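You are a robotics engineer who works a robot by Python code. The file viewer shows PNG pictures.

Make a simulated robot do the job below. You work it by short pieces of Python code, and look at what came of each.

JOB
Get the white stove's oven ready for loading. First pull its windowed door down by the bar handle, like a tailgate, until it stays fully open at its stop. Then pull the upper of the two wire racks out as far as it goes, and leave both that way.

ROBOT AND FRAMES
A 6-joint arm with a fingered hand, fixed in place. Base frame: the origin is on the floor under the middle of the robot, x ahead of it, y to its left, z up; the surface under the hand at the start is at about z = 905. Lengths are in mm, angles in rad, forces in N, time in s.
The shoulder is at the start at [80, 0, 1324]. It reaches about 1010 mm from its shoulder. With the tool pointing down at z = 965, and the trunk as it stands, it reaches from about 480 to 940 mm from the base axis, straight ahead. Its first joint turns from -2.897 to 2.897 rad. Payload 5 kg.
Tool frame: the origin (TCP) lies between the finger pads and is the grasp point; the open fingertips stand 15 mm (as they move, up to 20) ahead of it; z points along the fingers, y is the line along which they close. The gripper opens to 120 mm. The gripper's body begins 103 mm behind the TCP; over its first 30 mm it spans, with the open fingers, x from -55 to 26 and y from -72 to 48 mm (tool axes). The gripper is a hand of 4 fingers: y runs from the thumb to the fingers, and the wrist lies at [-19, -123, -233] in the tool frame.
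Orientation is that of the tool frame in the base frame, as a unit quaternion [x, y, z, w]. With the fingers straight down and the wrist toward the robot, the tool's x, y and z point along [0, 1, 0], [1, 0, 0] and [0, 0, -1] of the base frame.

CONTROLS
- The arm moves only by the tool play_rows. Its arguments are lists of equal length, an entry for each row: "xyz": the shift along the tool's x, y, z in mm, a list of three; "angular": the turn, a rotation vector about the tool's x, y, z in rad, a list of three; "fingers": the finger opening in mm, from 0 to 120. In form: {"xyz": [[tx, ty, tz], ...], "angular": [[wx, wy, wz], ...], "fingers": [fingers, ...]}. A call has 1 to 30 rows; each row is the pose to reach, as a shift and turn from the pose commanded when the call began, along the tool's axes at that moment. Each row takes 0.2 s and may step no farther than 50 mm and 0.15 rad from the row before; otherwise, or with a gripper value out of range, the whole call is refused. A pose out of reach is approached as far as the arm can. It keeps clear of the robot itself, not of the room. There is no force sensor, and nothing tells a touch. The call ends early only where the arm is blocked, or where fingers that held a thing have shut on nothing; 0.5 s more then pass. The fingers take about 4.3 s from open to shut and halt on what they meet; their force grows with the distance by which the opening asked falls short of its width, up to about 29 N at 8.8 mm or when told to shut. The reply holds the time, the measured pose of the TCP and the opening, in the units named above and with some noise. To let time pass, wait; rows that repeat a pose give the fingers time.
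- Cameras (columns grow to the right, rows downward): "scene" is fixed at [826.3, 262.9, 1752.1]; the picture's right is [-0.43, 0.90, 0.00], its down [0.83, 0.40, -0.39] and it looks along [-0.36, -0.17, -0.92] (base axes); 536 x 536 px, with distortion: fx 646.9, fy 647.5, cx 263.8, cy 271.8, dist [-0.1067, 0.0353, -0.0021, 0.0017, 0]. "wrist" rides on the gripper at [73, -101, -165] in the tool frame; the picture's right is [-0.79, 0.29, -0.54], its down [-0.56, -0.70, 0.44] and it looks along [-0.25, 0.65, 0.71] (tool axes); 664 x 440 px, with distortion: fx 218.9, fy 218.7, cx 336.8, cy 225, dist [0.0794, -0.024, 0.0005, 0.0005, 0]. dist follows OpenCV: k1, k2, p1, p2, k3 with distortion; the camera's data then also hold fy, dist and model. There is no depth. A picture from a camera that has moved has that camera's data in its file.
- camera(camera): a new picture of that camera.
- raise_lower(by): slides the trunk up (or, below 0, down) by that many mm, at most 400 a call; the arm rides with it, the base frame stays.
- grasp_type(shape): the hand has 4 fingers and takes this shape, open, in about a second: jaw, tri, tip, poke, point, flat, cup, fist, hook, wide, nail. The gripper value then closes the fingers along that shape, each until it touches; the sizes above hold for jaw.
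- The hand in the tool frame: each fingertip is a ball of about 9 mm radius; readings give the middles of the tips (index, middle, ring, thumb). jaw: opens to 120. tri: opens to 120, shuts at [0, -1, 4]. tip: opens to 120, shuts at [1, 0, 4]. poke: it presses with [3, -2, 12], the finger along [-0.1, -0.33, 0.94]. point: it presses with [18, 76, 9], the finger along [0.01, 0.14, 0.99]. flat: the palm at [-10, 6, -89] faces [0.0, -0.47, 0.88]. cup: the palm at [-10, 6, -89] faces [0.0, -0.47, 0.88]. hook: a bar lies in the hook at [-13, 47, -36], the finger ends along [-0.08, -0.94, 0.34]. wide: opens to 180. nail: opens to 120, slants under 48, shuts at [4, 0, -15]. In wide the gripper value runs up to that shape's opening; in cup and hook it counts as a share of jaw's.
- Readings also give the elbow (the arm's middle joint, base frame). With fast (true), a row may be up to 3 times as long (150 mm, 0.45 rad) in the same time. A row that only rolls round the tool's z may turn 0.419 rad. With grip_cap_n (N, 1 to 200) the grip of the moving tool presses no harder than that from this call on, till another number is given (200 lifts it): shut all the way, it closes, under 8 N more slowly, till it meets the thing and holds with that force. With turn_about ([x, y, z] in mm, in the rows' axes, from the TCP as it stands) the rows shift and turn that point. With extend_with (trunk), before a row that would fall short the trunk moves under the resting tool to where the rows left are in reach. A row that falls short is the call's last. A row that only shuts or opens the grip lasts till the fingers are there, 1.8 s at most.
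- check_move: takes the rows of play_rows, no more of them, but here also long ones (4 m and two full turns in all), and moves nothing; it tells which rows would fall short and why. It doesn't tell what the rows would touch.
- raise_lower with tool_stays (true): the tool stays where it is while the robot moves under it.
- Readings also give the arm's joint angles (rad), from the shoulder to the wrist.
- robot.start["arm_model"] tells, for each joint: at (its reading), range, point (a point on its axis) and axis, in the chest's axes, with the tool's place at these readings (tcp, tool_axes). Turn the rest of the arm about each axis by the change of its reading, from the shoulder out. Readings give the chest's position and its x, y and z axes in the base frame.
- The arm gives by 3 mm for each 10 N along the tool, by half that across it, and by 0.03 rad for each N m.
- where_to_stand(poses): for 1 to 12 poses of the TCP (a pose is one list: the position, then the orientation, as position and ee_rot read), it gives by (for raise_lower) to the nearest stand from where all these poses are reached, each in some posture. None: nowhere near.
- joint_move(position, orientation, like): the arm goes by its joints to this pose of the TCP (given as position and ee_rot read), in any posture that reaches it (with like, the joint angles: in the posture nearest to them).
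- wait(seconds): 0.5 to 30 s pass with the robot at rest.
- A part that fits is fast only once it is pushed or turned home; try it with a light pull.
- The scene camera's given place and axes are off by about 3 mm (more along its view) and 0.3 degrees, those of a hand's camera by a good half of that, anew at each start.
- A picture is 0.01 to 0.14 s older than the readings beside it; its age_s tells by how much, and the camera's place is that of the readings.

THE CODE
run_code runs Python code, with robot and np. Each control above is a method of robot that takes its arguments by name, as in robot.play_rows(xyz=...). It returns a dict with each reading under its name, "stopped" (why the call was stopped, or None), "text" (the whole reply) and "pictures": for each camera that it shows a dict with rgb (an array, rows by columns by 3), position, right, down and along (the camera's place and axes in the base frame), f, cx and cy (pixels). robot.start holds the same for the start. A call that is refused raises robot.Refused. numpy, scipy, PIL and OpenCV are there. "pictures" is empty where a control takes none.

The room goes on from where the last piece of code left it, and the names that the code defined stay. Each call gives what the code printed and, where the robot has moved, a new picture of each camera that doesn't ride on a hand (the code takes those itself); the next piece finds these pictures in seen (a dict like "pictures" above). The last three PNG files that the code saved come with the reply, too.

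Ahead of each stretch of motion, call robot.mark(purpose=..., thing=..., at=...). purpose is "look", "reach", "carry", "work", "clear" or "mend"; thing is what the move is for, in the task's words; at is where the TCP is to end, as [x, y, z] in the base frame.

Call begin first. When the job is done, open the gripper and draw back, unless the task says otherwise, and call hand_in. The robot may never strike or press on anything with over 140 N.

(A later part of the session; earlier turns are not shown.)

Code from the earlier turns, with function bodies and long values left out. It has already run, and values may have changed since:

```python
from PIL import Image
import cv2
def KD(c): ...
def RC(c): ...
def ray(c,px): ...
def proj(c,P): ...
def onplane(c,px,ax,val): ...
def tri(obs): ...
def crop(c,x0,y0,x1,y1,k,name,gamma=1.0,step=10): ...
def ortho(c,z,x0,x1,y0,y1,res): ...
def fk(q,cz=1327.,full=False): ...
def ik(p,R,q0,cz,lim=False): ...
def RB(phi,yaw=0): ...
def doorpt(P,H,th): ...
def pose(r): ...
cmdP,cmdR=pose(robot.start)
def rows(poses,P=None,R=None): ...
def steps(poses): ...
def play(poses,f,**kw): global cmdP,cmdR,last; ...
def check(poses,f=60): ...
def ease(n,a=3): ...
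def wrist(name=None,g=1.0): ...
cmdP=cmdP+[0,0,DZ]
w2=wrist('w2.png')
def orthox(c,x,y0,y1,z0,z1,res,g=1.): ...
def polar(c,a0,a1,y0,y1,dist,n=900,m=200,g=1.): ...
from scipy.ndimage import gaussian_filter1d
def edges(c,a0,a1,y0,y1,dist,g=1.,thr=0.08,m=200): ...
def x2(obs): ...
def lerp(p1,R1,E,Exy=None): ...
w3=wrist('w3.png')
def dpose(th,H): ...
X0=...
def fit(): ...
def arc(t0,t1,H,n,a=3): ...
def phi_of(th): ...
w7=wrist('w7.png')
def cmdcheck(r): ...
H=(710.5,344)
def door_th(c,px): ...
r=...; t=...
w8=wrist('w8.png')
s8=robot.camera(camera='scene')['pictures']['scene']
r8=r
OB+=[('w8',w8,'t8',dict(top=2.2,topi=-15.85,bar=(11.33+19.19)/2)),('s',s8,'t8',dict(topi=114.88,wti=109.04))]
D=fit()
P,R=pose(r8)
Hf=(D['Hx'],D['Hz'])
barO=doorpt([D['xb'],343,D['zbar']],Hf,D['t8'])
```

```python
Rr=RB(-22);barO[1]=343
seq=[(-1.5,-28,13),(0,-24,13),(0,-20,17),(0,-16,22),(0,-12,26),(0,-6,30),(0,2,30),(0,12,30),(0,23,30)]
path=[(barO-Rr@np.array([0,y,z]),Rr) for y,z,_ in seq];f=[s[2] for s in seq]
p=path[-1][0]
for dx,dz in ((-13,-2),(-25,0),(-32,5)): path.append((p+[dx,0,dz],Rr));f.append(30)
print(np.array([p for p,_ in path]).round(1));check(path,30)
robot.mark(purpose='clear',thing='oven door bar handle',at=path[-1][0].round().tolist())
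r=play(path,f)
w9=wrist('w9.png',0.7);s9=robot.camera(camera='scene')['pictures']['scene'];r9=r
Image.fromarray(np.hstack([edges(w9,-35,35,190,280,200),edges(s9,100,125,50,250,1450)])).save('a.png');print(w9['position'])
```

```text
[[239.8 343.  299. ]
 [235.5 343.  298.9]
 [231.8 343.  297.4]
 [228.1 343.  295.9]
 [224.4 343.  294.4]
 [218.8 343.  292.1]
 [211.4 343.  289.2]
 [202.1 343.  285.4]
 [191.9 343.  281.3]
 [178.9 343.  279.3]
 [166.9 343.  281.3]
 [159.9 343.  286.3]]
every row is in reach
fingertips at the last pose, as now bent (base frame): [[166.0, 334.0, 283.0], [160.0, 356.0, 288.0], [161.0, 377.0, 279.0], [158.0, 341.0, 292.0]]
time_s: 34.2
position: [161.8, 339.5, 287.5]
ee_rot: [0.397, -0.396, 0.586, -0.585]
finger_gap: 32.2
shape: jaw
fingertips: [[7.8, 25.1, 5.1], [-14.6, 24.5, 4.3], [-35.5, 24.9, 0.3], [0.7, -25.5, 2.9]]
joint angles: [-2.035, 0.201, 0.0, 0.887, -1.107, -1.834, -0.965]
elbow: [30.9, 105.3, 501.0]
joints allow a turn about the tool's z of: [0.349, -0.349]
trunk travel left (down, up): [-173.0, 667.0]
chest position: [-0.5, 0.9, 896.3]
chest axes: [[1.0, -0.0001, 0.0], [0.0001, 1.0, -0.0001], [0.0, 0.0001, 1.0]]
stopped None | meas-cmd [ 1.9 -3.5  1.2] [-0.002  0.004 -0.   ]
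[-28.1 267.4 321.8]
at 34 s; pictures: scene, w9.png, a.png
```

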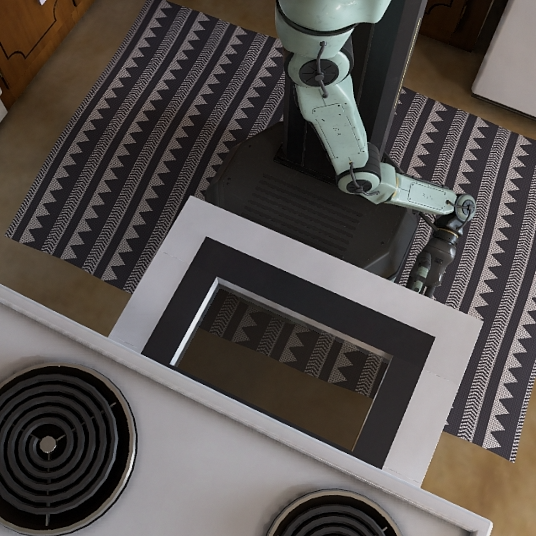

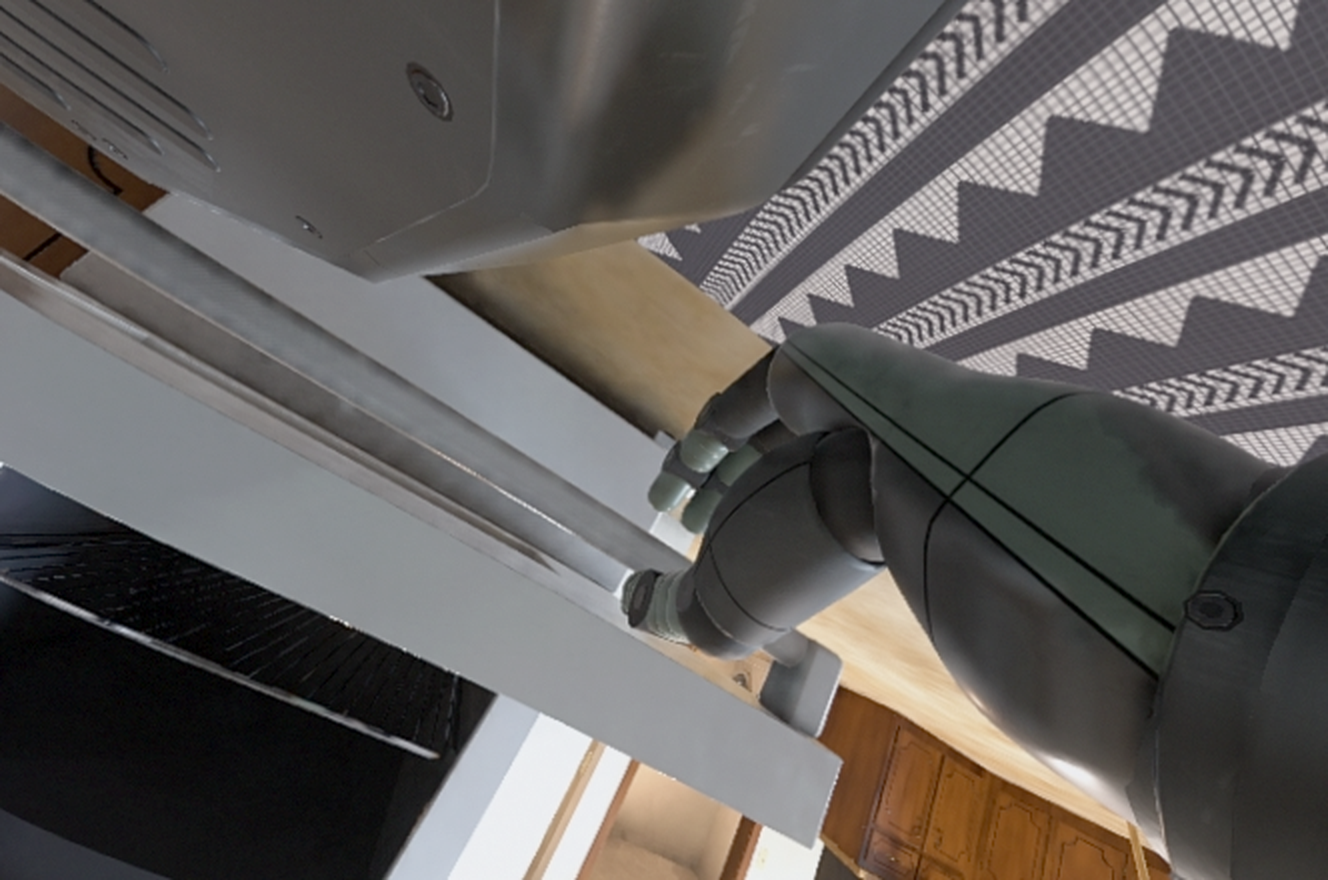

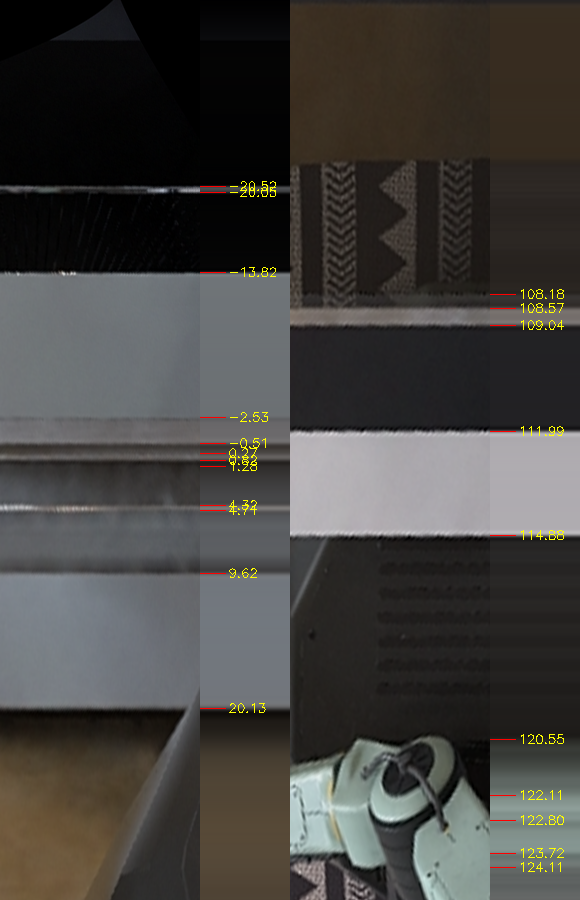

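```python
from scipy.interpolate import PchipInterpolator
def spline(W,E):
    W=np.array(W,float);d=np.r_[0,np.cumsum(np.linalg.norm(np.diff(W[:,:3],axis=0),axis=1))]
    v=PchipInterpolator(d/d[-1],W)(E);return [(x[:3],RB(x[3],x[4])) for x in v]
W=[[*cmdP,-22,0],[146,343,318,-22,2],[146,343,400,-22,7],[175,335,475,-21,7],[280,305,555,-16,4],[450,245,600,-10,0],[640,215,607,-6,0]]
path=spline(W,ease(28,5));print(steps(path))
q=np.array(r9['joint angles'])
for p,R in path:
    q,e=ik(p,R,q,897);print(p.round(),q.round(2),round(e,3),fk(q,897,True)[2][3].round())
check(path,30)
```

```text
(np.float64(32.206499853175025), 0.037761275809742756)
[157. 343. 291.] [-2.05  0.2   0.    0.9  -1.11 -1.85 -0.98] 0.0 [ 26. 107. 505.]
[151. 343. 301.] [-2.06  0.18  0.    0.96 -1.12 -1.87 -1.01] 0.0 [ 27.  99. 503.]
[146. 343. 317.] [-2.08  0.15  0.    1.05 -1.14 -1.9  -1.07] 0.0 [ 31.  88. 500.]
[146. 343. 338.] [-2.09  0.11  0.    1.18 -1.17 -1.92 -1.16] 0.0 [ 39.  72. 496.]
[146. 343. 366.] [-2.1   0.06  0.    1.33 -1.21 -1.93 -1.27] 0.0 [ 49.  54. 492.]
[146. 343. 396.] [-2.11  0.03  0.    1.46 -1.25 -1.95 -1.37] 0.0 [ 55.  42. 490.]
[151. 342. 426.] [-2.1   0.01  0.    1.57 -1.29 -1.97 -1.47] 0.0 [ 60.  35. 489.]
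[163. 338. 455.] [-2.07 -0.02  0.    1.7  -1.32 -1.97 -1.57] 0.0 [ 66.  26. 488.]
[178. 334. 480.] [-2.04 -0.05  0.    1.8  -1.34 -1.95 -1.66] 0.0 [ 71.  18. 488.]
[197. 329. 501.] [-2.   -0.07  0.    1.9  -1.35 -1.94 -1.74] 0.0 [ 76.  10. 487.]
[221. 322. 521.] [-1.94 -0.09  0.    1.99 -1.34 -1.91 -1.82] 0.0 [ 79.   3. 487.]
[247. 315. 538.] [-1.86 -0.1   0.    2.08 -1.32 -1.88 -1.9 ] 0.0 [ 81.  -2. 487.]
[274. 307. 552.] [-1.78 -0.11  0.    2.15 -1.3  -1.85 -1.97] 0.0 [ 82.  -6. 487.]
[299. 298. 563.] [-1.7  -0.12  0.    2.2  -1.26 -1.81 -2.03] 0.0 [ 82. -10. 487.]
[326. 288. 573.] [-1.61 -0.12  0.    2.26 -1.22 -1.77 -2.1 ] 0.0 [ 81. -12. 487.]
[354. 277. 582.] [-1.51 -0.12  0.    2.3  -1.17 -1.73 -2.16] 0.0 [ 80. -12. 487.]
[382. 266. 589.] [-1.4  -0.12  0.    2.33 -1.12 -1.69 -2.23] 0.0 [ 79.  -9. 487.]
[410. 256. 595.] [-1.3  -0.1   0.    2.35 -1.05 -1.65 -2.29] 0.0 [ 79.  -4. 487.]
[439. 248. 599.] [-1.19 -0.08  0.    2.36 -0.98 -1.61 -2.36] 0.0 [ 82.   4. 487.]
[468. 241. 601.] [-1.09 -0.06  0.    2.35 -0.9  -1.57 -2.42] 0.0 [ 87.  13. 487.]
[497. 235. 603.] [-0.99 -0.03  0.    2.34 -0.83 -1.53 -2.48] 0.0 [ 96.  23. 488.]
[527. 229. 604.] [-0.9   0.01  0.    2.31 -0.76 -1.5  -2.53] 0.0 [108.  34. 489.]
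[557. 224. 606.] [-0.82  0.06  0.    2.27 -0.69 -1.48 -2.58] 0.0 [122.  45. 492.]
[584. 221. 606.] [-0.75  0.1   0.    2.23 -0.64 -1.46 -2.62] 0.0 [138.  54. 495.]
[606. 218. 607.] [-0.7   0.14  0.    2.19 -0.6  -1.44 -2.65] 0.0 [152.  60. 498.]
[623. 216. 607.] [-0.67  0.16  0.    2.16 -0.57 -1.43 -2.66] 0.0 [162.  65. 501.]
[634. 215. 607.] [-0.65  0.18  0.    2.13 -0.55 -1.42 -2.67] 0.0 [170.  68. 503.]
[640. 215. 607.] [-0.64  0.19  0.    2.12 -0.55 -1.41 -2.68] 0.0 [173.  69. 504.]
every row is in reach
fingertips at the last pose, as now bent (base frame): [[648.0, 207.0, 583.0], [647.0, 228.0, 582.0], [643.0, 249.0, 582.0], [641.0, 214.0, 632.0]]
at 34 s; pictures: scene
```

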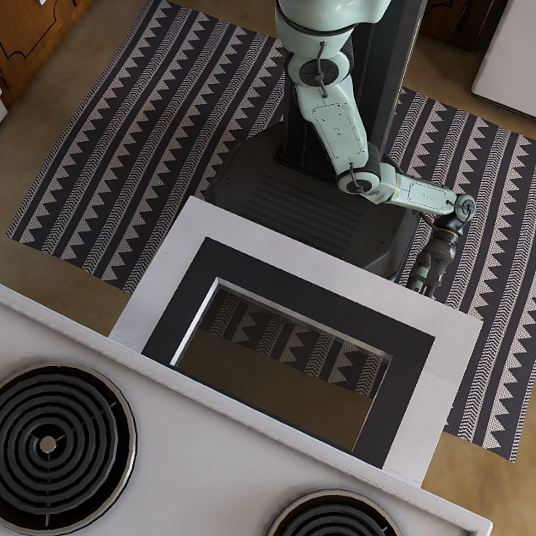

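```python
W=[[*cmdP,-22,0],[147,346,318,-22,1],[147,348,400,-22,5],[175,339,475,-21,6],[280,305,555,-16,4],[450,245,600,-10,0],[660,215,607,-6,0]]
path=spline(W,ease(28,5));print(steps(path))
robot.mark(purpose='reach',thing='upper wire rack',at=[758,215,607])
r=play(path,32)
w10=wrist('w10.png',0.5);s10=robot.camera(camera='scene')['pictures']['scene'];r10=r
Image.fromarray(np.hstack([edges(w10,-30,70,60,170,270,g=0.5),edges(w10,10,30,60,170,270,g=0.5)])).save('a.png');print(w10['position'])
```

```text
(np.float64(33.045427890251275), 0.028991301474148773)
time_s: 40.3
position: [662.3, 214.4, 608.6]
ee_rot: [0.474, -0.475, 0.525, -0.524]
finger_gap: 32.4
shape: jaw
fingertips: [[7.8, 25.1, 5.1], [-14.6, 24.5, 4.3], [-35.0, 25.7, 1.1], [-0.6, -26.6, 2.5]]
joint angles: [-0.607, 0.232, 0.0, 2.063, -0.52, -1.389, -2.69]
elbow: [188.2, 75.9, 508.1]
joints allow a turn about the tool's z of: [1.92, -0.698]
trunk travel left (down, up): [-173.0, 667.0]
chest position: [-0.5, 0.9, 896.3]
chest axes: [[1.0, 0.0, 0.0], [0.0, 1.0, -0.0001], [0.0, 0.0001, 1.0]]
stopped None | meas-cmd [ 2.3 -0.6  1.6] [ 0.     0.005 -0.002]
[488.6 142.  692.3]
at 40 s; pictures: scene, w10.png, a.png
```

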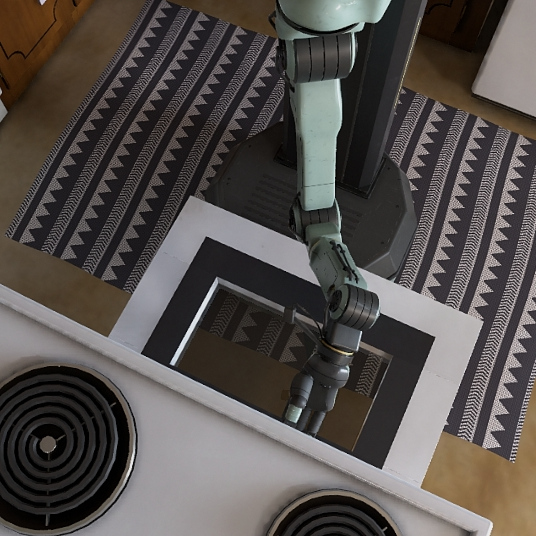

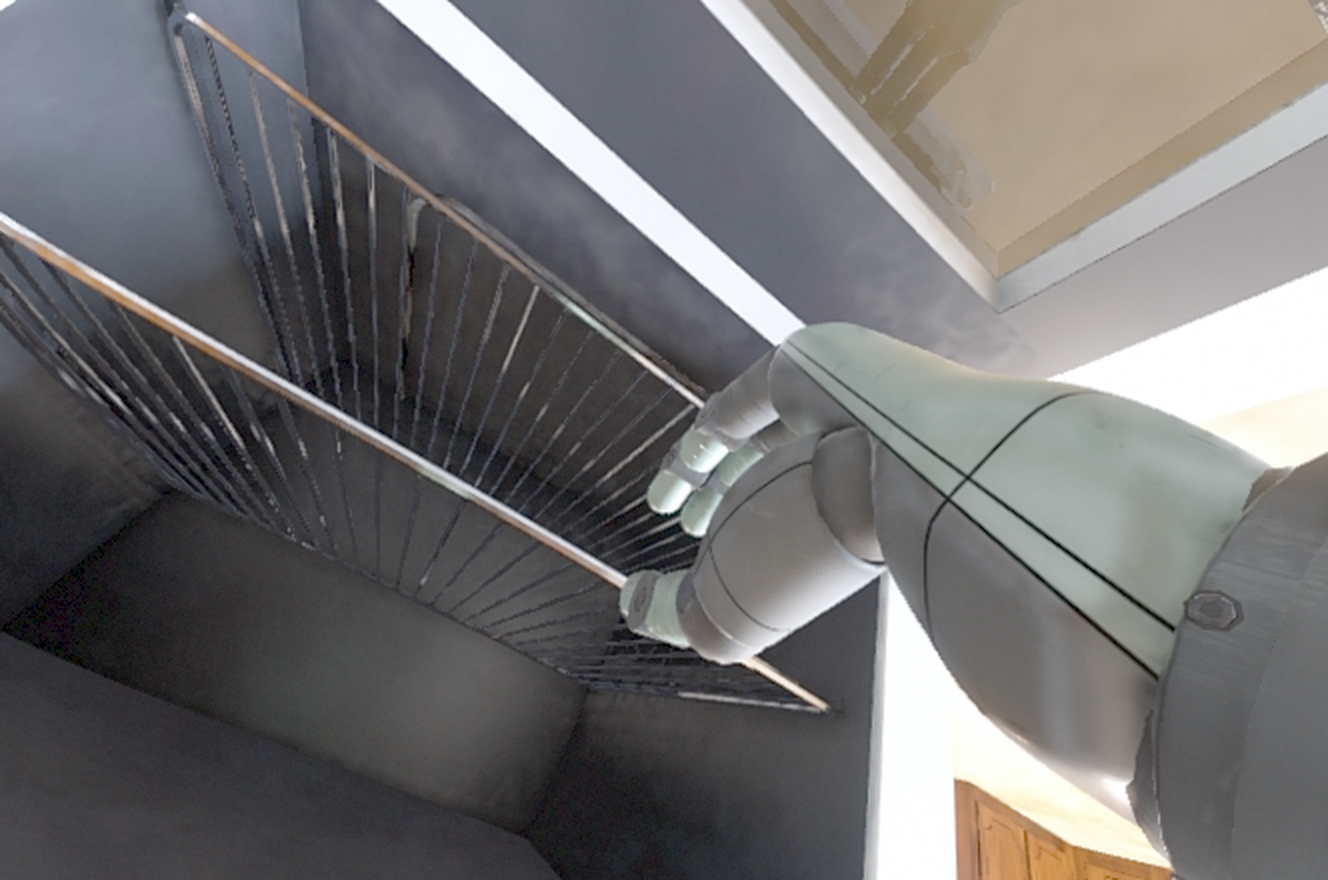

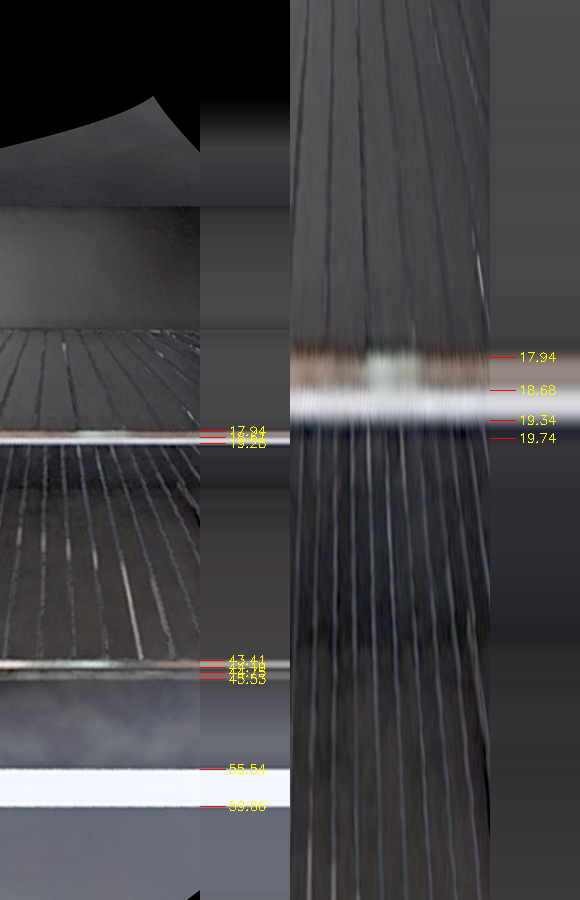

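```python
print('upper',x2([(w7,-11.88),(w8,-21.25),(w9,-20.28),(w2,45.84),(w10,18.64),(w10,18.64),(w10,18.64)]))
print(x2([(w2,45.84),(w10,18.64)]),x2([(w3,50.7),(w10,18.64)]))
print(tri([(w10,(414,354)),(w8,(220,387)),(w7,(244,347))]))
print('lower',692.3-np.tan(np.radians(43.85))*(747-488.6))
g=dict(w10);g['rgb']=(255*(np.mean([wrist()['rgb'] for _ in range(4)],0)/255.)**.5).astype(np.uint8)
Image.fromarray(ortho(g,605,700,1260,-200,450,.6)).save('a.png')
im=ortho(g,605,720,860,50,300,.2)
for y in range(50,300,10): X=int((300-y)/.2);cv2.line(im,(X,690),(X,700),(255,255,0),1);cv2.putText(im,str(y),(X-10,685),0,0.35,(255,255,0),1)
Image.fromarray(im).save('b.png')
```

```text
upper (array([745.1, 606. ]), array([-1.1,  2.1, -1.5, -0.2,  0.2,  0.2,  0.2]))
(array([745.9, 605.5]), array([0., 0.])) (array([744.7, 605.9]), array([-0., -0.]))
(array([751.384, 411.628, 604.943]), [0.4, 1.4, 1.5])
lower 444.0700799540838
at 40 s; pictures: a.png, b.png
```

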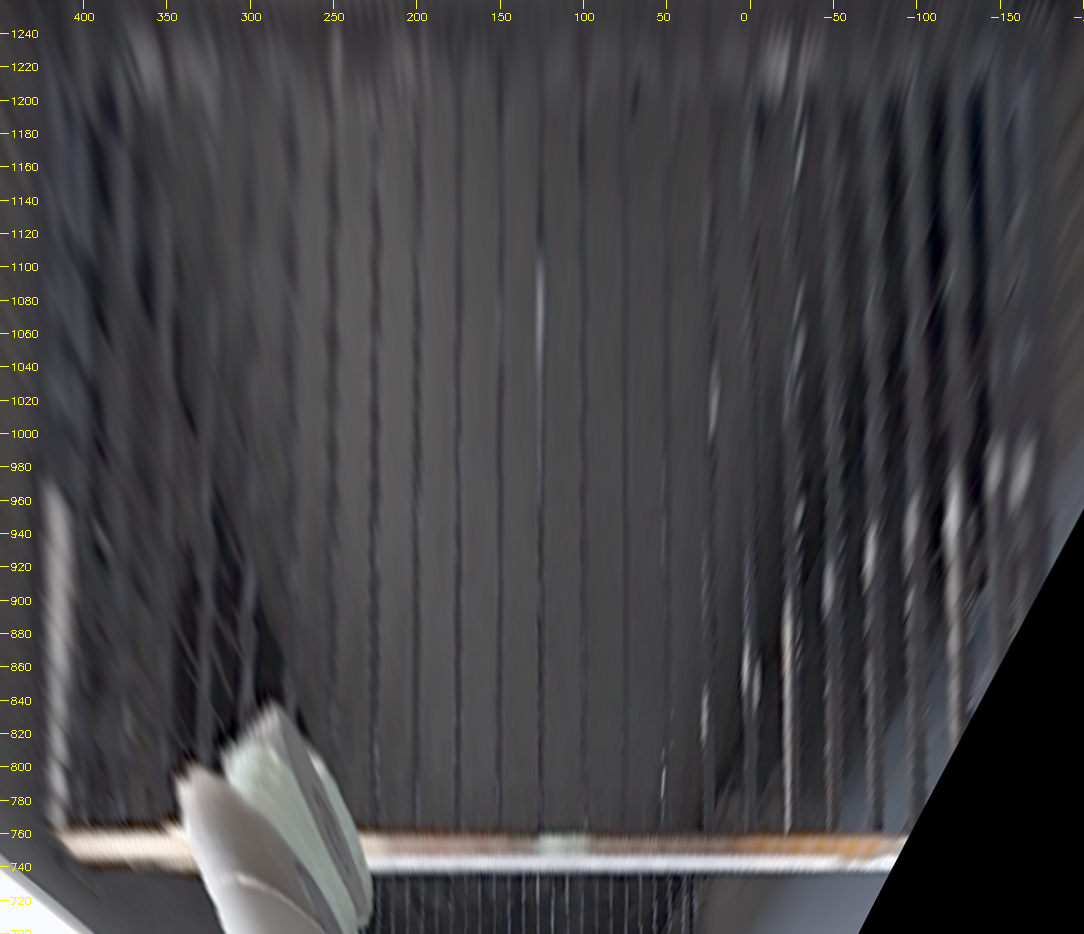

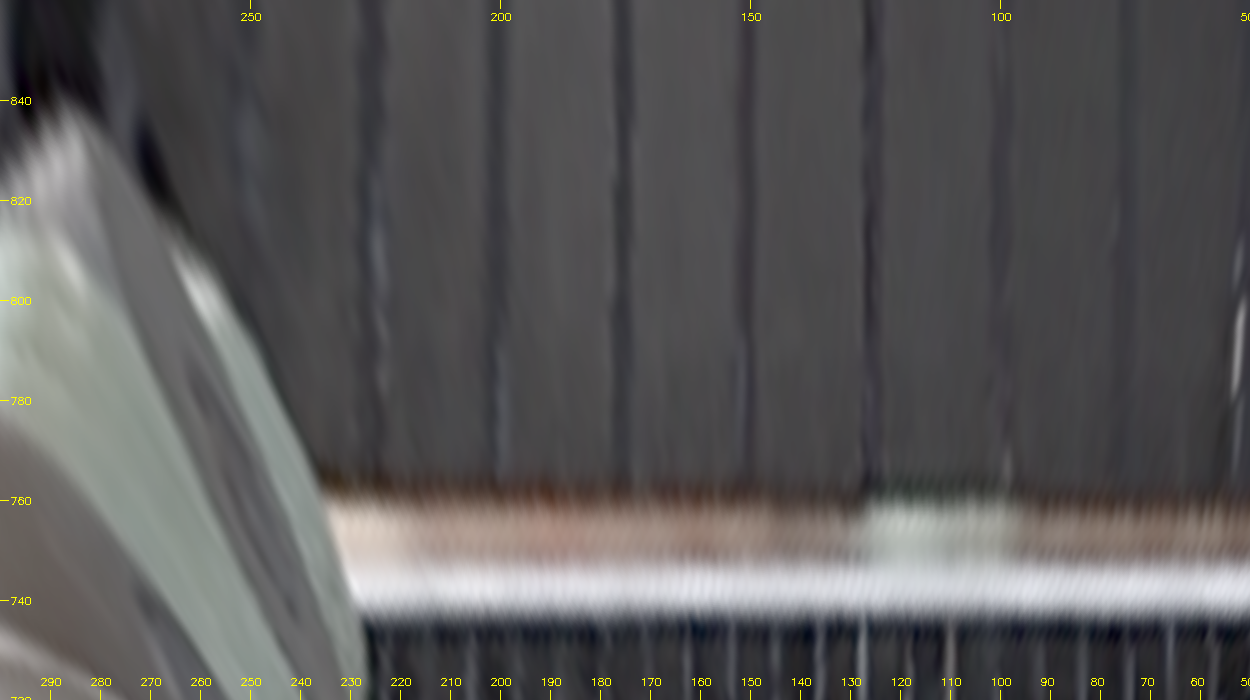

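```python
pg=np.array([753,224,605.3]);Rg=RB(-6)
robot.mark(purpose='reach',thing='upper wire rack',at=pg.round().tolist())
E=ease(7,2);path=lerp(pg,Rg,E)
r=play(path,32-10*E)
w11=wrist('w11.png',0.5)
if abs(r['position'][0]-755)<3.5 and abs(r['position'][2]-606.7)<3.5:
    r=play([(cmdP,cmdR)],0)
w12=wrist('w12.png',0.5);r12=r
crop(w12,250,200,400,330,7,'a.png',gamma=.5)
```

```text
time_s: 42.2
position: [755.0, 222.6, 606.1]
ee_rot: [0.473, -0.475, 0.526, -0.524]
finger_gap: 24.4
shape: jaw
fingertips: [[7.2, 19.6, 3.8], [-13.8, 20.5, 3.3], [-34.4, 20.9, 0.1], [0.0, -15.6, 2.0]]
joint angles: [-0.513, 0.405, 0.0, 1.789, -0.459, -1.264, -2.705]
elbow: [250.7, 98.7, 533.8]
joints allow a turn about the tool's z of: [1.92, -0.873]
trunk travel left (down, up): [-173.0, 667.0]
chest position: [-0.5, 0.9, 896.3]
chest axes: [[1.0, 0.0, 0.0], [0.0, 1.0, -0.0001], [0.0, 0.0001, 1.0]]
stopped None | meas-cmd [ 2.  -1.4  0.8] [ 0.     0.003 -0.004]
time_s: 43.5
position: [755.0, 224.0, 609.1]
ee_rot: [-0.474, 0.473, -0.525, 0.526]
finger_gap: 1.1
shape: jaw
fingertips: [[9.0, 4.9, 4.1], [-13.8, 3.8, 1.5], [-36.0, 7.2, -0.1], [0.9, -7.8, 1.5]]
joint angles: [-0.513, 0.407, 0.0, 1.789, -0.459, -1.264, -2.709]
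elbow: [251.0, 102.5, 534.4]
joints allow a turn about the tool's z of: [1.92, -0.873]
trunk travel left (down, up): [-173.0, 667.0]
chest position: [-0.6, 0.8, 896.4]
chest axes: [[1.0, 0.0, 0.0001], [0.0, 1.0, 0.0], [-0.0001, 0.0, 1.0]]
stopped None | meas-cmd [2.  0.  3.8] [-0.     0.001  0.002]
at 44 s; pictures: scene, w11.png, w12.png, a.png
```

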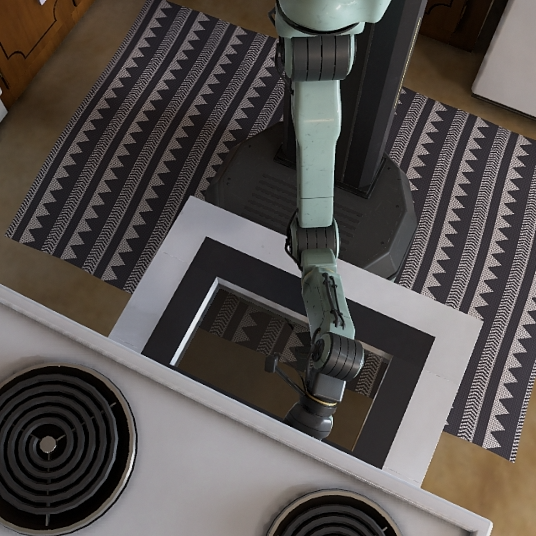

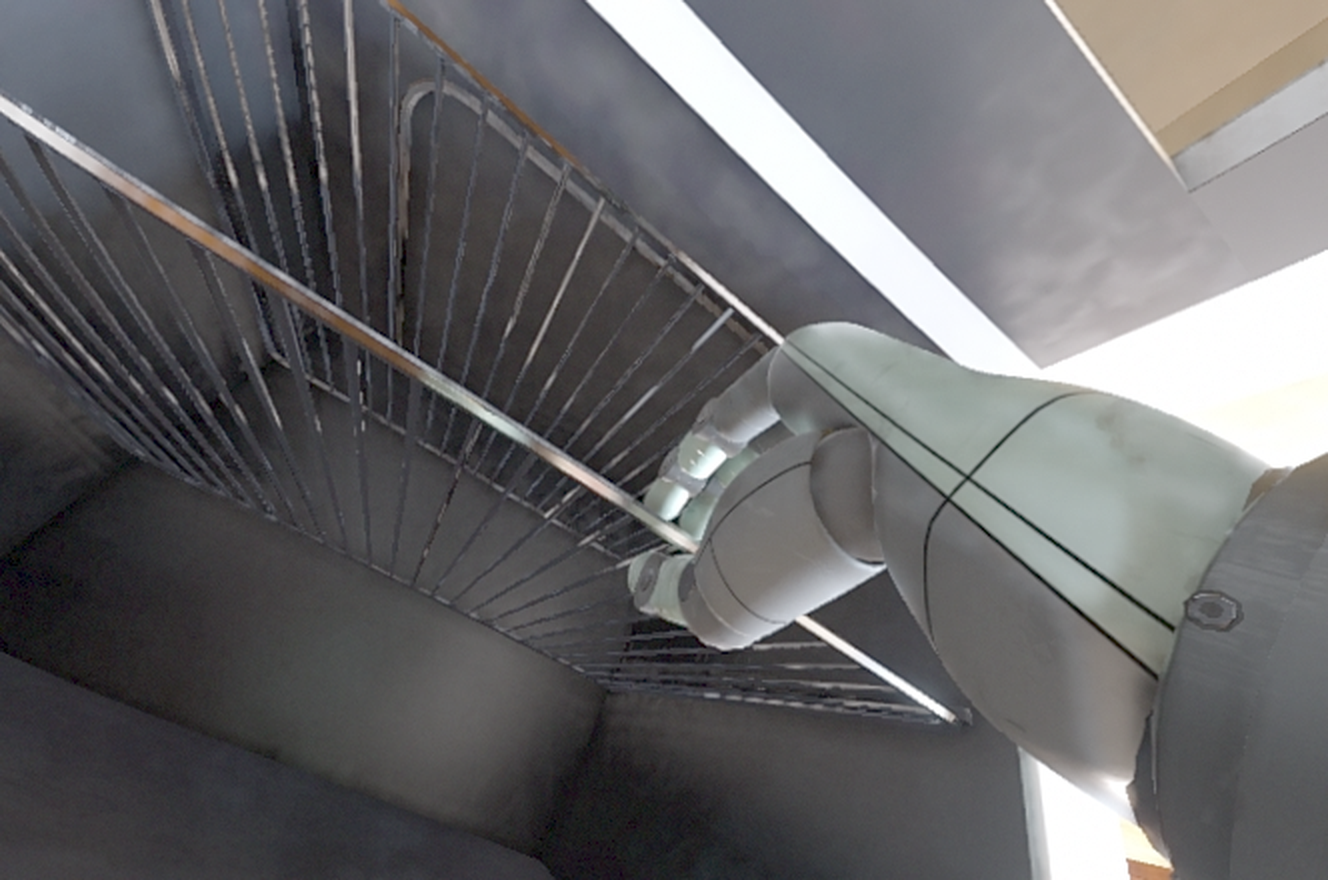

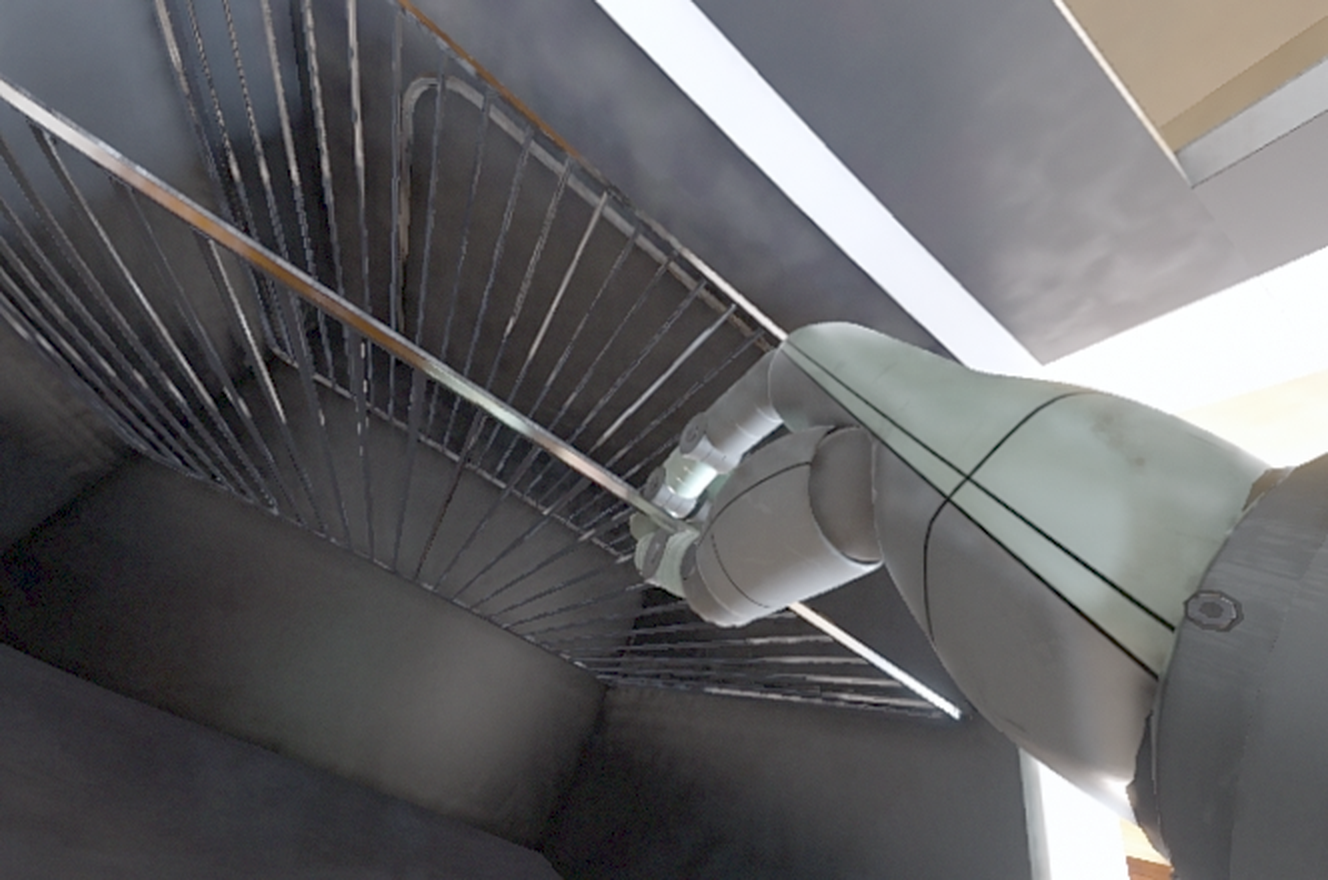

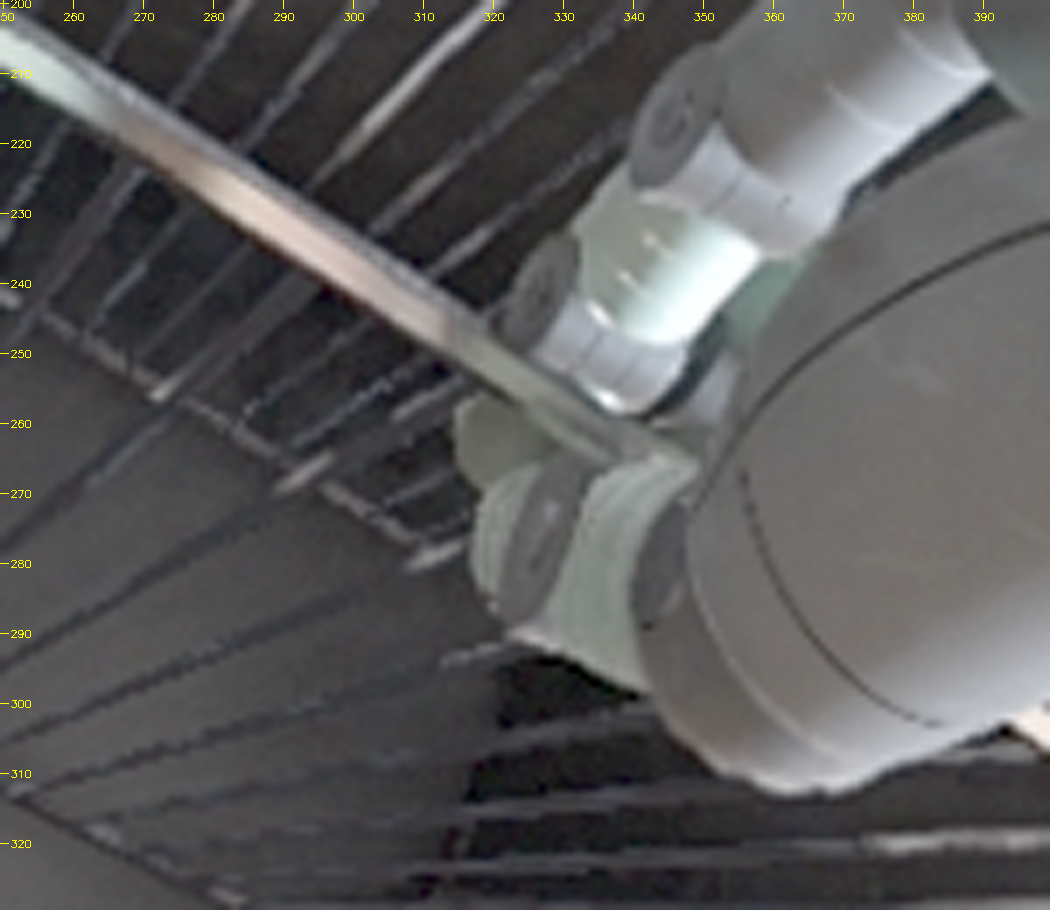

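```python
robot.mark(purpose='work',thing='upper wire rack',at=[470,224,607])
E=ease(14,3);path=lerp([593,224,607],Rg,E)
for i,(p,_) in enumerate(path): p[2]=605.3+1.7*min(1,(i+1)/3)
r=play(path,0)
w13=wrist('w13.png',0.6);r13=r
```

```text
time_s: 46.9
position: [593.4, 223.3, 610.8]
ee_rot: [-0.47, 0.472, -0.527, 0.528]
finger_gap: 0.2
shape: jaw
fingertips: [[9.5, 2.3, 4.4], [-14.3, -2.1, 0.4], [-34.7, 3.1, -0.7], [1.0, -5.6, 2.7]]
joint angles: [-0.733, 0.127, 0.0, 2.208, -0.616, -1.457, -2.634]
elbow: [148.2, 61.1, 496.6]
joints allow a turn about the tool's z of: [1.745, -0.698]
trunk travel left (down, up): [-173.0, 667.0]
chest position: [-0.9, 0.8, 896.3]
chest axes: [[1.0, 0.0002, 0.0005], [-0.0002, 1.0, 0.0], [-0.0005, 0.0, 1.0]]
stopped None | meas-cmd [ 0.4 -0.7  3.8] [ 0.003 -0.008 -0.001]
at 47 s; pictures: scene, w13.png
```

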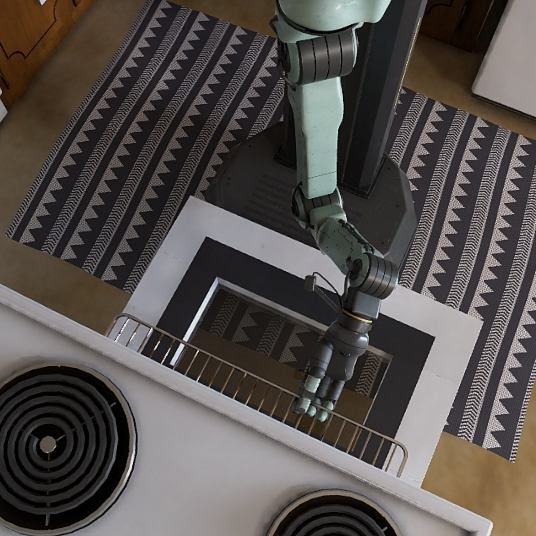

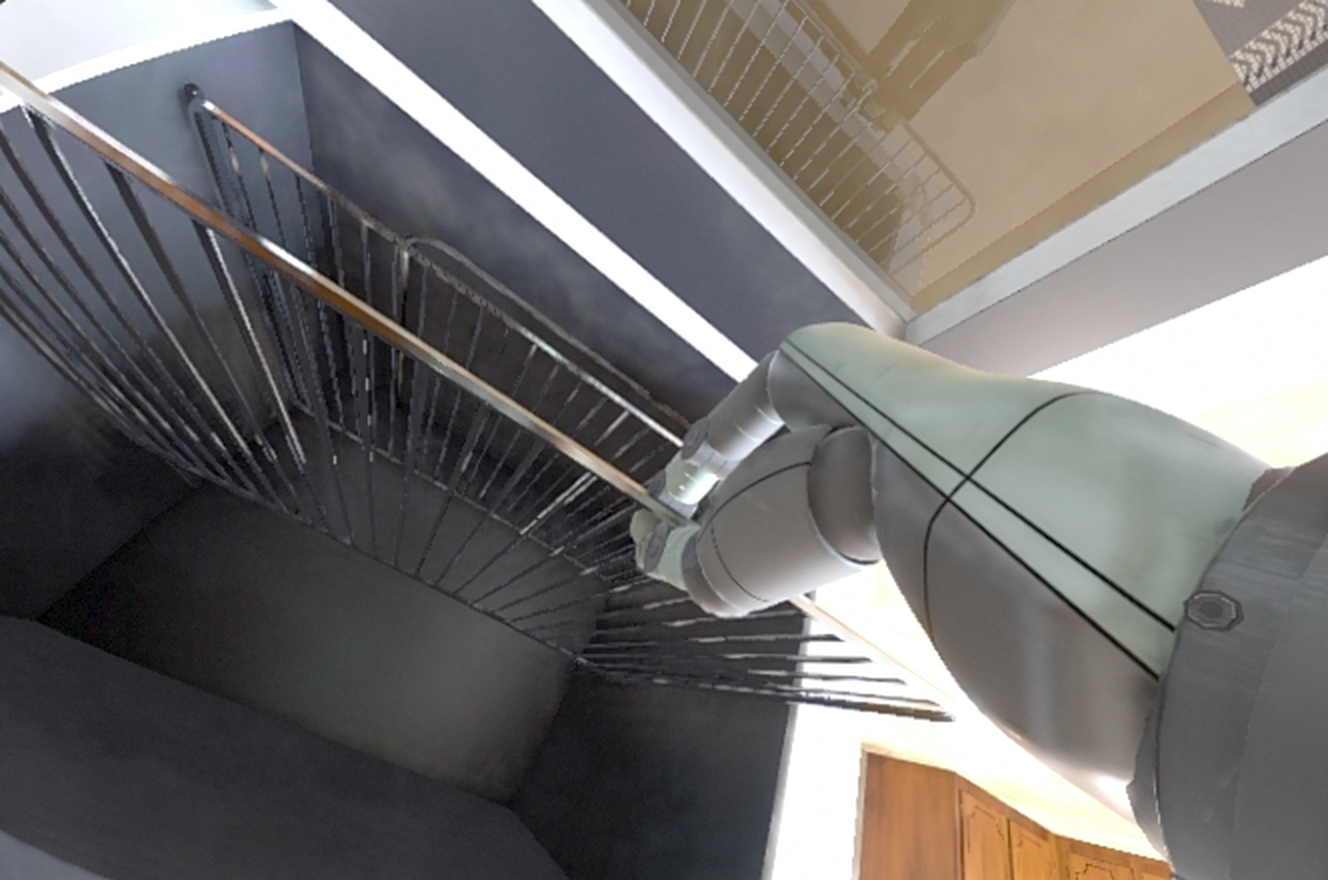

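```python
def scene(): return robot.camera(camera='scene')['pictures']['scene']
XS=np.arange(330,625,.5);YS=np.arange(-120,40,1.);XX,YY=np.meshgrid(XS,YS,indexing='ij')
MP=proj(s9,np.c_[XX.ravel(),YY.ravel(),np.full(XX.size,605.7)]).astype(np.float32)
def strip(c): return cv2.remap(c['rgb'],MP[:,0].reshape(XX.shape),MP[:,1].reshape(XX.shape),cv2.INTER_LINEAR).astype(float)
BG=strip(s9)
def rackx(c):
    d=gaussian_filter1d(np.median(np.abs(strip(c)-BG).sum(2),axis=1),4);return XS[d.argmax()]
xr=rackx(scene());print('rack',xr)
import io,contextlib
if abs(xr-582)<10:
  while cmdP[0]>410:
    with contextlib.redirect_stdout(io.StringIO()):
        r=play(lerp(cmdP+[-25,0,0],Rg,[.36,.72,1]),0)
    x=rackx(scene());lag=r['position'][0]-cmdP[0]
    print(cmdP[0],r['position'],'lag',round(lag,1),'rack',x,r['finger_gap'],r['fingertips'],r['stopped'],r['time_s'])
    adv=xr-x;xr=x
    if lag>4 or adv<20 or r['stopped']: break
w14=wrist('w14.png',0.6);r14=r
```

```text
rack 574.5
568.0 [569.6, 223.6, 610.1] lag 1.6 rack 549.5 0.2 [[6.6, 1.4, 4.9], [-15.2, -3.0, 0.7], [-36.1, 2.2, -0.9], [1.0, -5.6, 2.7]] None 48.0
543.0 [544.9, 223.6, 610.2] lag 1.9 rack 524.5 0.2 [[7.7, 2.9, 3.6], [-14.0, -0.7, -0.2], [-35.1, 1.4, -1.2], [-1.6, -6.1, 3.4]] None 49.1
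518.0 [519.6, 223.1, 609.8] lag 1.6 rack 498.5 0.2 [[9.7, 3.0, 3.4], [-14.0, -0.7, -0.2], [-35.1, 1.4, -1.2], [0.4, -7.1, 2.5]] None 50.1
493.0 [494.3, 223.5, 609.6] lag 1.3 rack 474.0 0.2 [[9.0, 2.5, 3.9], [-14.0, -0.7, -0.2], [-35.1, 1.4, -1.2], [0.4, -7.1, 2.5]] None 51.2
468.0 [483.6, 223.4, 610.6] lag 15.6 rack 469.5 0.2 [[7.7, 8.5, 6.0], [-13.1, 3.7, 4.2], [-35.6, 5.9, 2.5], [3.3, -4.6, 2.6]] None 52.3
at 52 s; pictures: scene, w14.png
```

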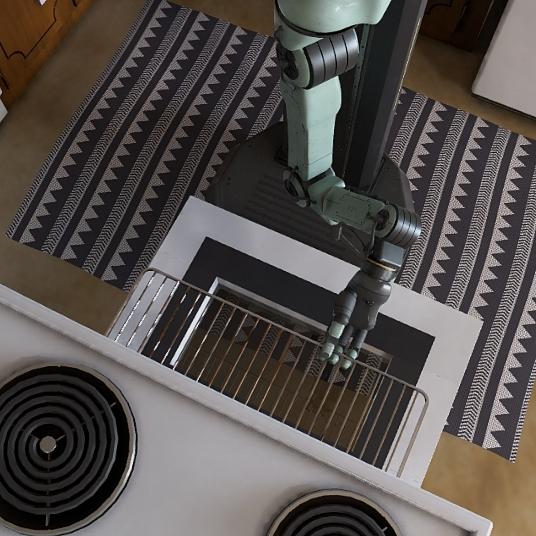

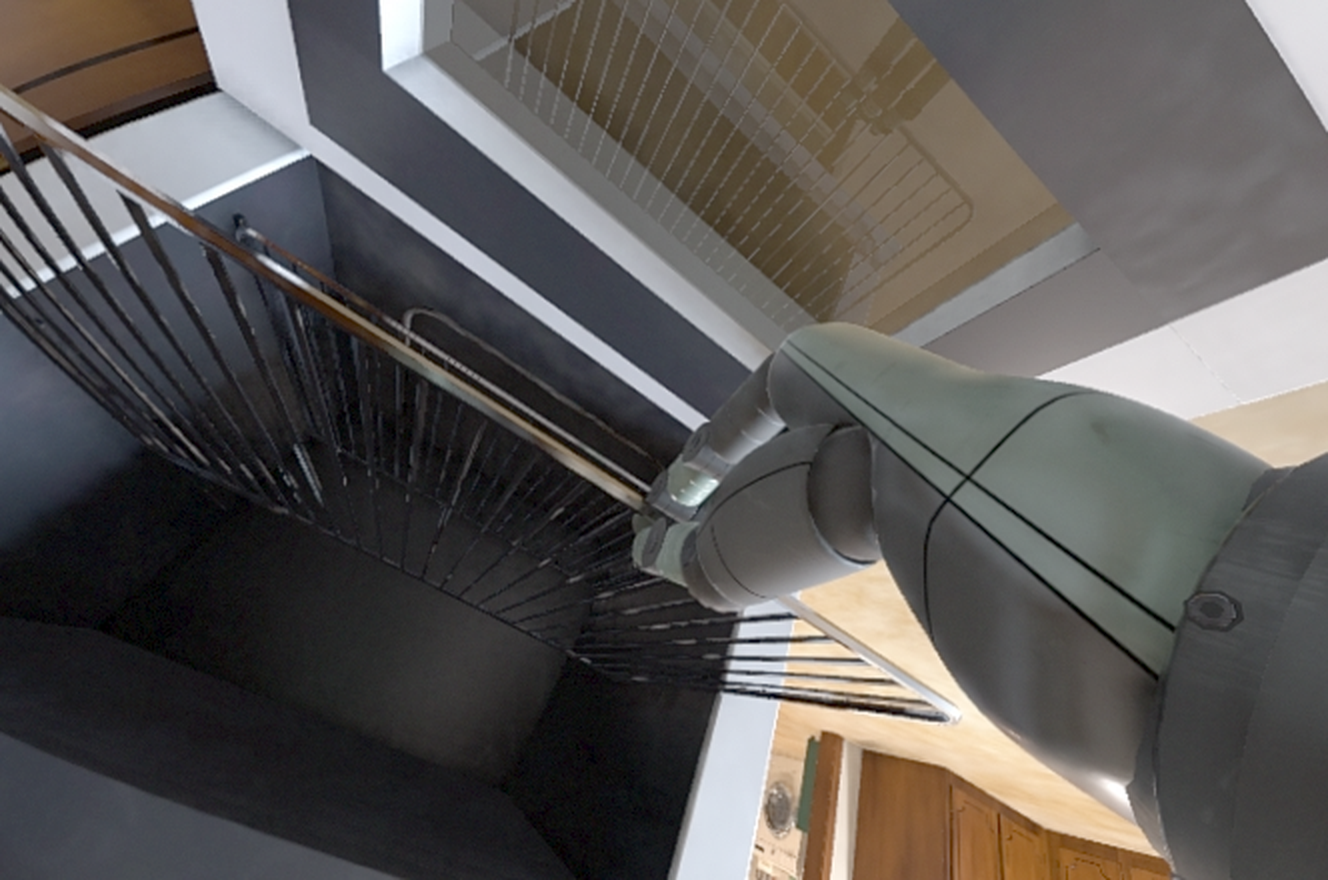

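```python
pe=np.array([380,270,620.])
path=[(np.array([475,224,607.]),Rg),(np.array([480,224,606.5]),Rg),(np.array([480.5,224,606.]),Rg),(np.array([480,224,605.5]),Rg),(np.array([478,224,605.5]),Rg)]
f=[0,13,18,23,29]
path+=spline([[478,224,605.5,-6,0],[450,224,605.5,-6,0],[415,240,610,-6,0],[*pe,-6,0]],ease(12,3));f+=list(np.linspace(34.5,95,12))
check(path,60)
robot.mark(purpose='clear',thing='upper wire rack',at=pe.tolist())
r=play(path,f)
s15=scene();print('rack',rackx(s15))
w15=wrist('w15.png',0.6)
Image.fromarray(np.hstack([edges(s9,100,125,-200,-150,1450),edges(s15,100,125,-200,-150,1450),edges(w15,5,45,120,220,300,g=.5)])).save('a.png');print(w15['position'])
```

```text
every row is in reach
fingertips at the last pose, as now bent (base frame): [[387.0, 261.0, 613.0], [385.0, 282.0, 617.0], [383.0, 305.0, 614.0], [383.0, 266.0, 625.0]]
time_s: 56.9
position: [380.4, 270.4, 620.4]
ee_rot: [-0.475, 0.472, -0.525, 0.525]
finger_gap: 85.6
shape: jaw
fingertips: [[7.3, 51.6, 4.2], [-15.3, 51.6, 5.3], [-35.6, 51.8, 0.6], [0.4, -52.9, 4.6]]
joint angles: [-1.382, 0.0, 0.0, 2.412, -1.066, -1.854, -2.395]
elbow: [87.7, 37.1, 485.7]
joints allow a turn about the tool's z of: [0.524, -0.698]
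trunk travel left (down, up): [-173.0, 667.0]
chest position: [1.0, -0.0, 897.7]
chest axes: [[1.0, 0.0, 0.0], [0.0, 1.0, 0.0], [0.0, 0.0, 1.0]]
stopped None | meas-cmd [0.4 0.4 0.4] [-0.003  0.002  0.003]
rack 469.5
[206.1 196.2 704.4]
at 57 s; pictures: scene, w15.png, a.png
```

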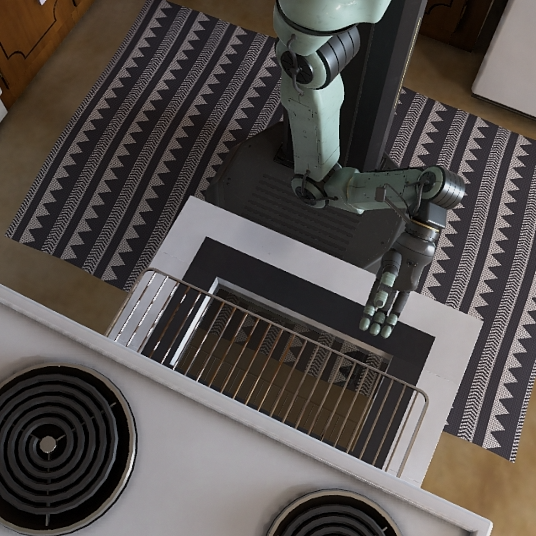

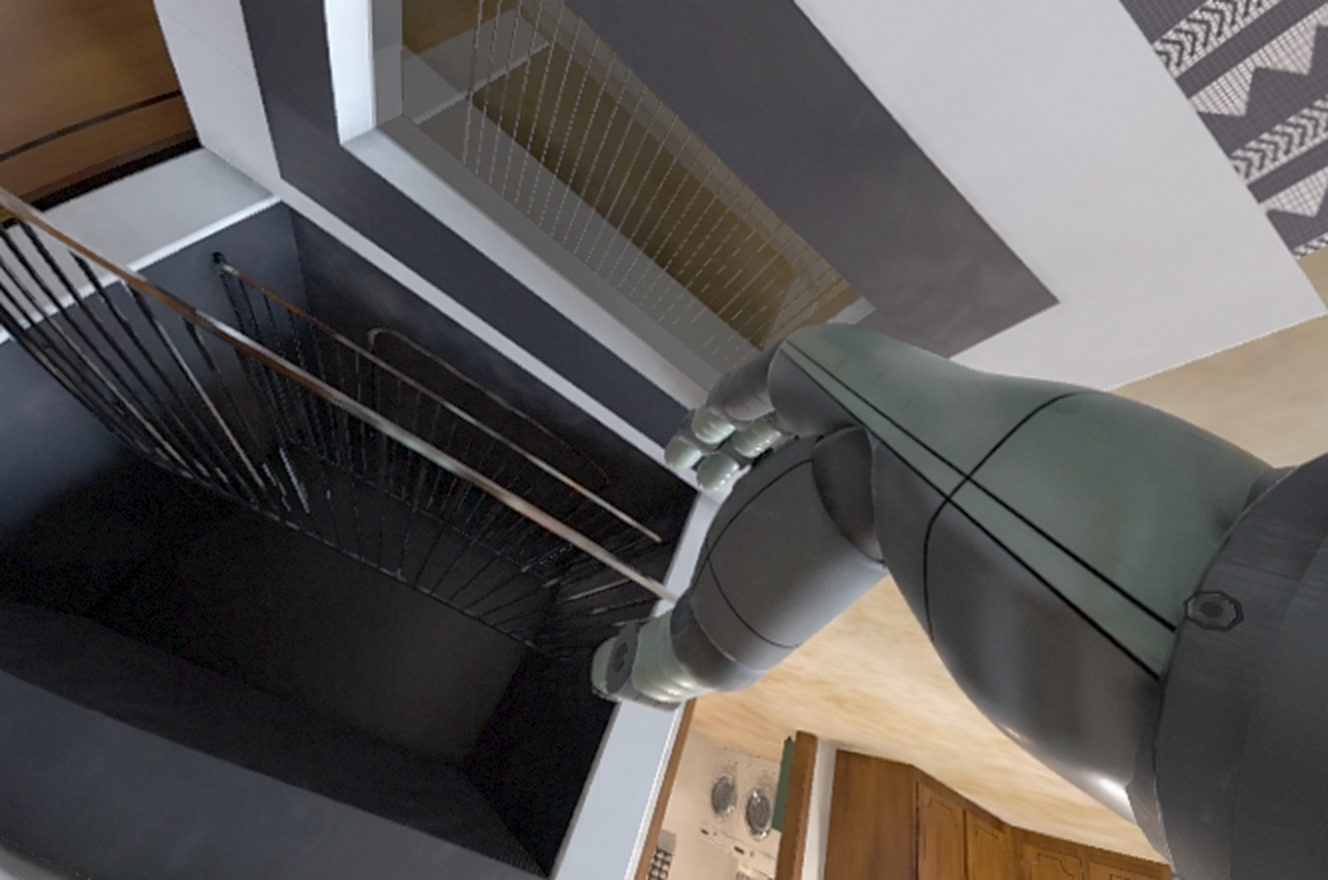

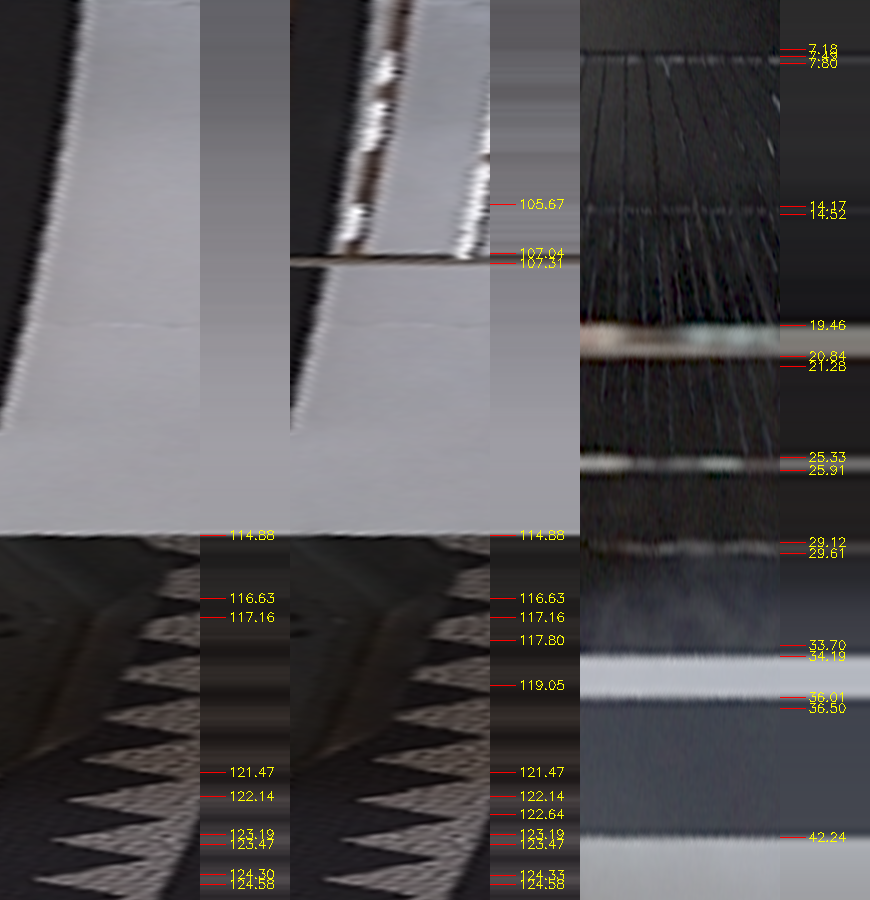

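Request:
hand_in()

```text
Handed in.
```

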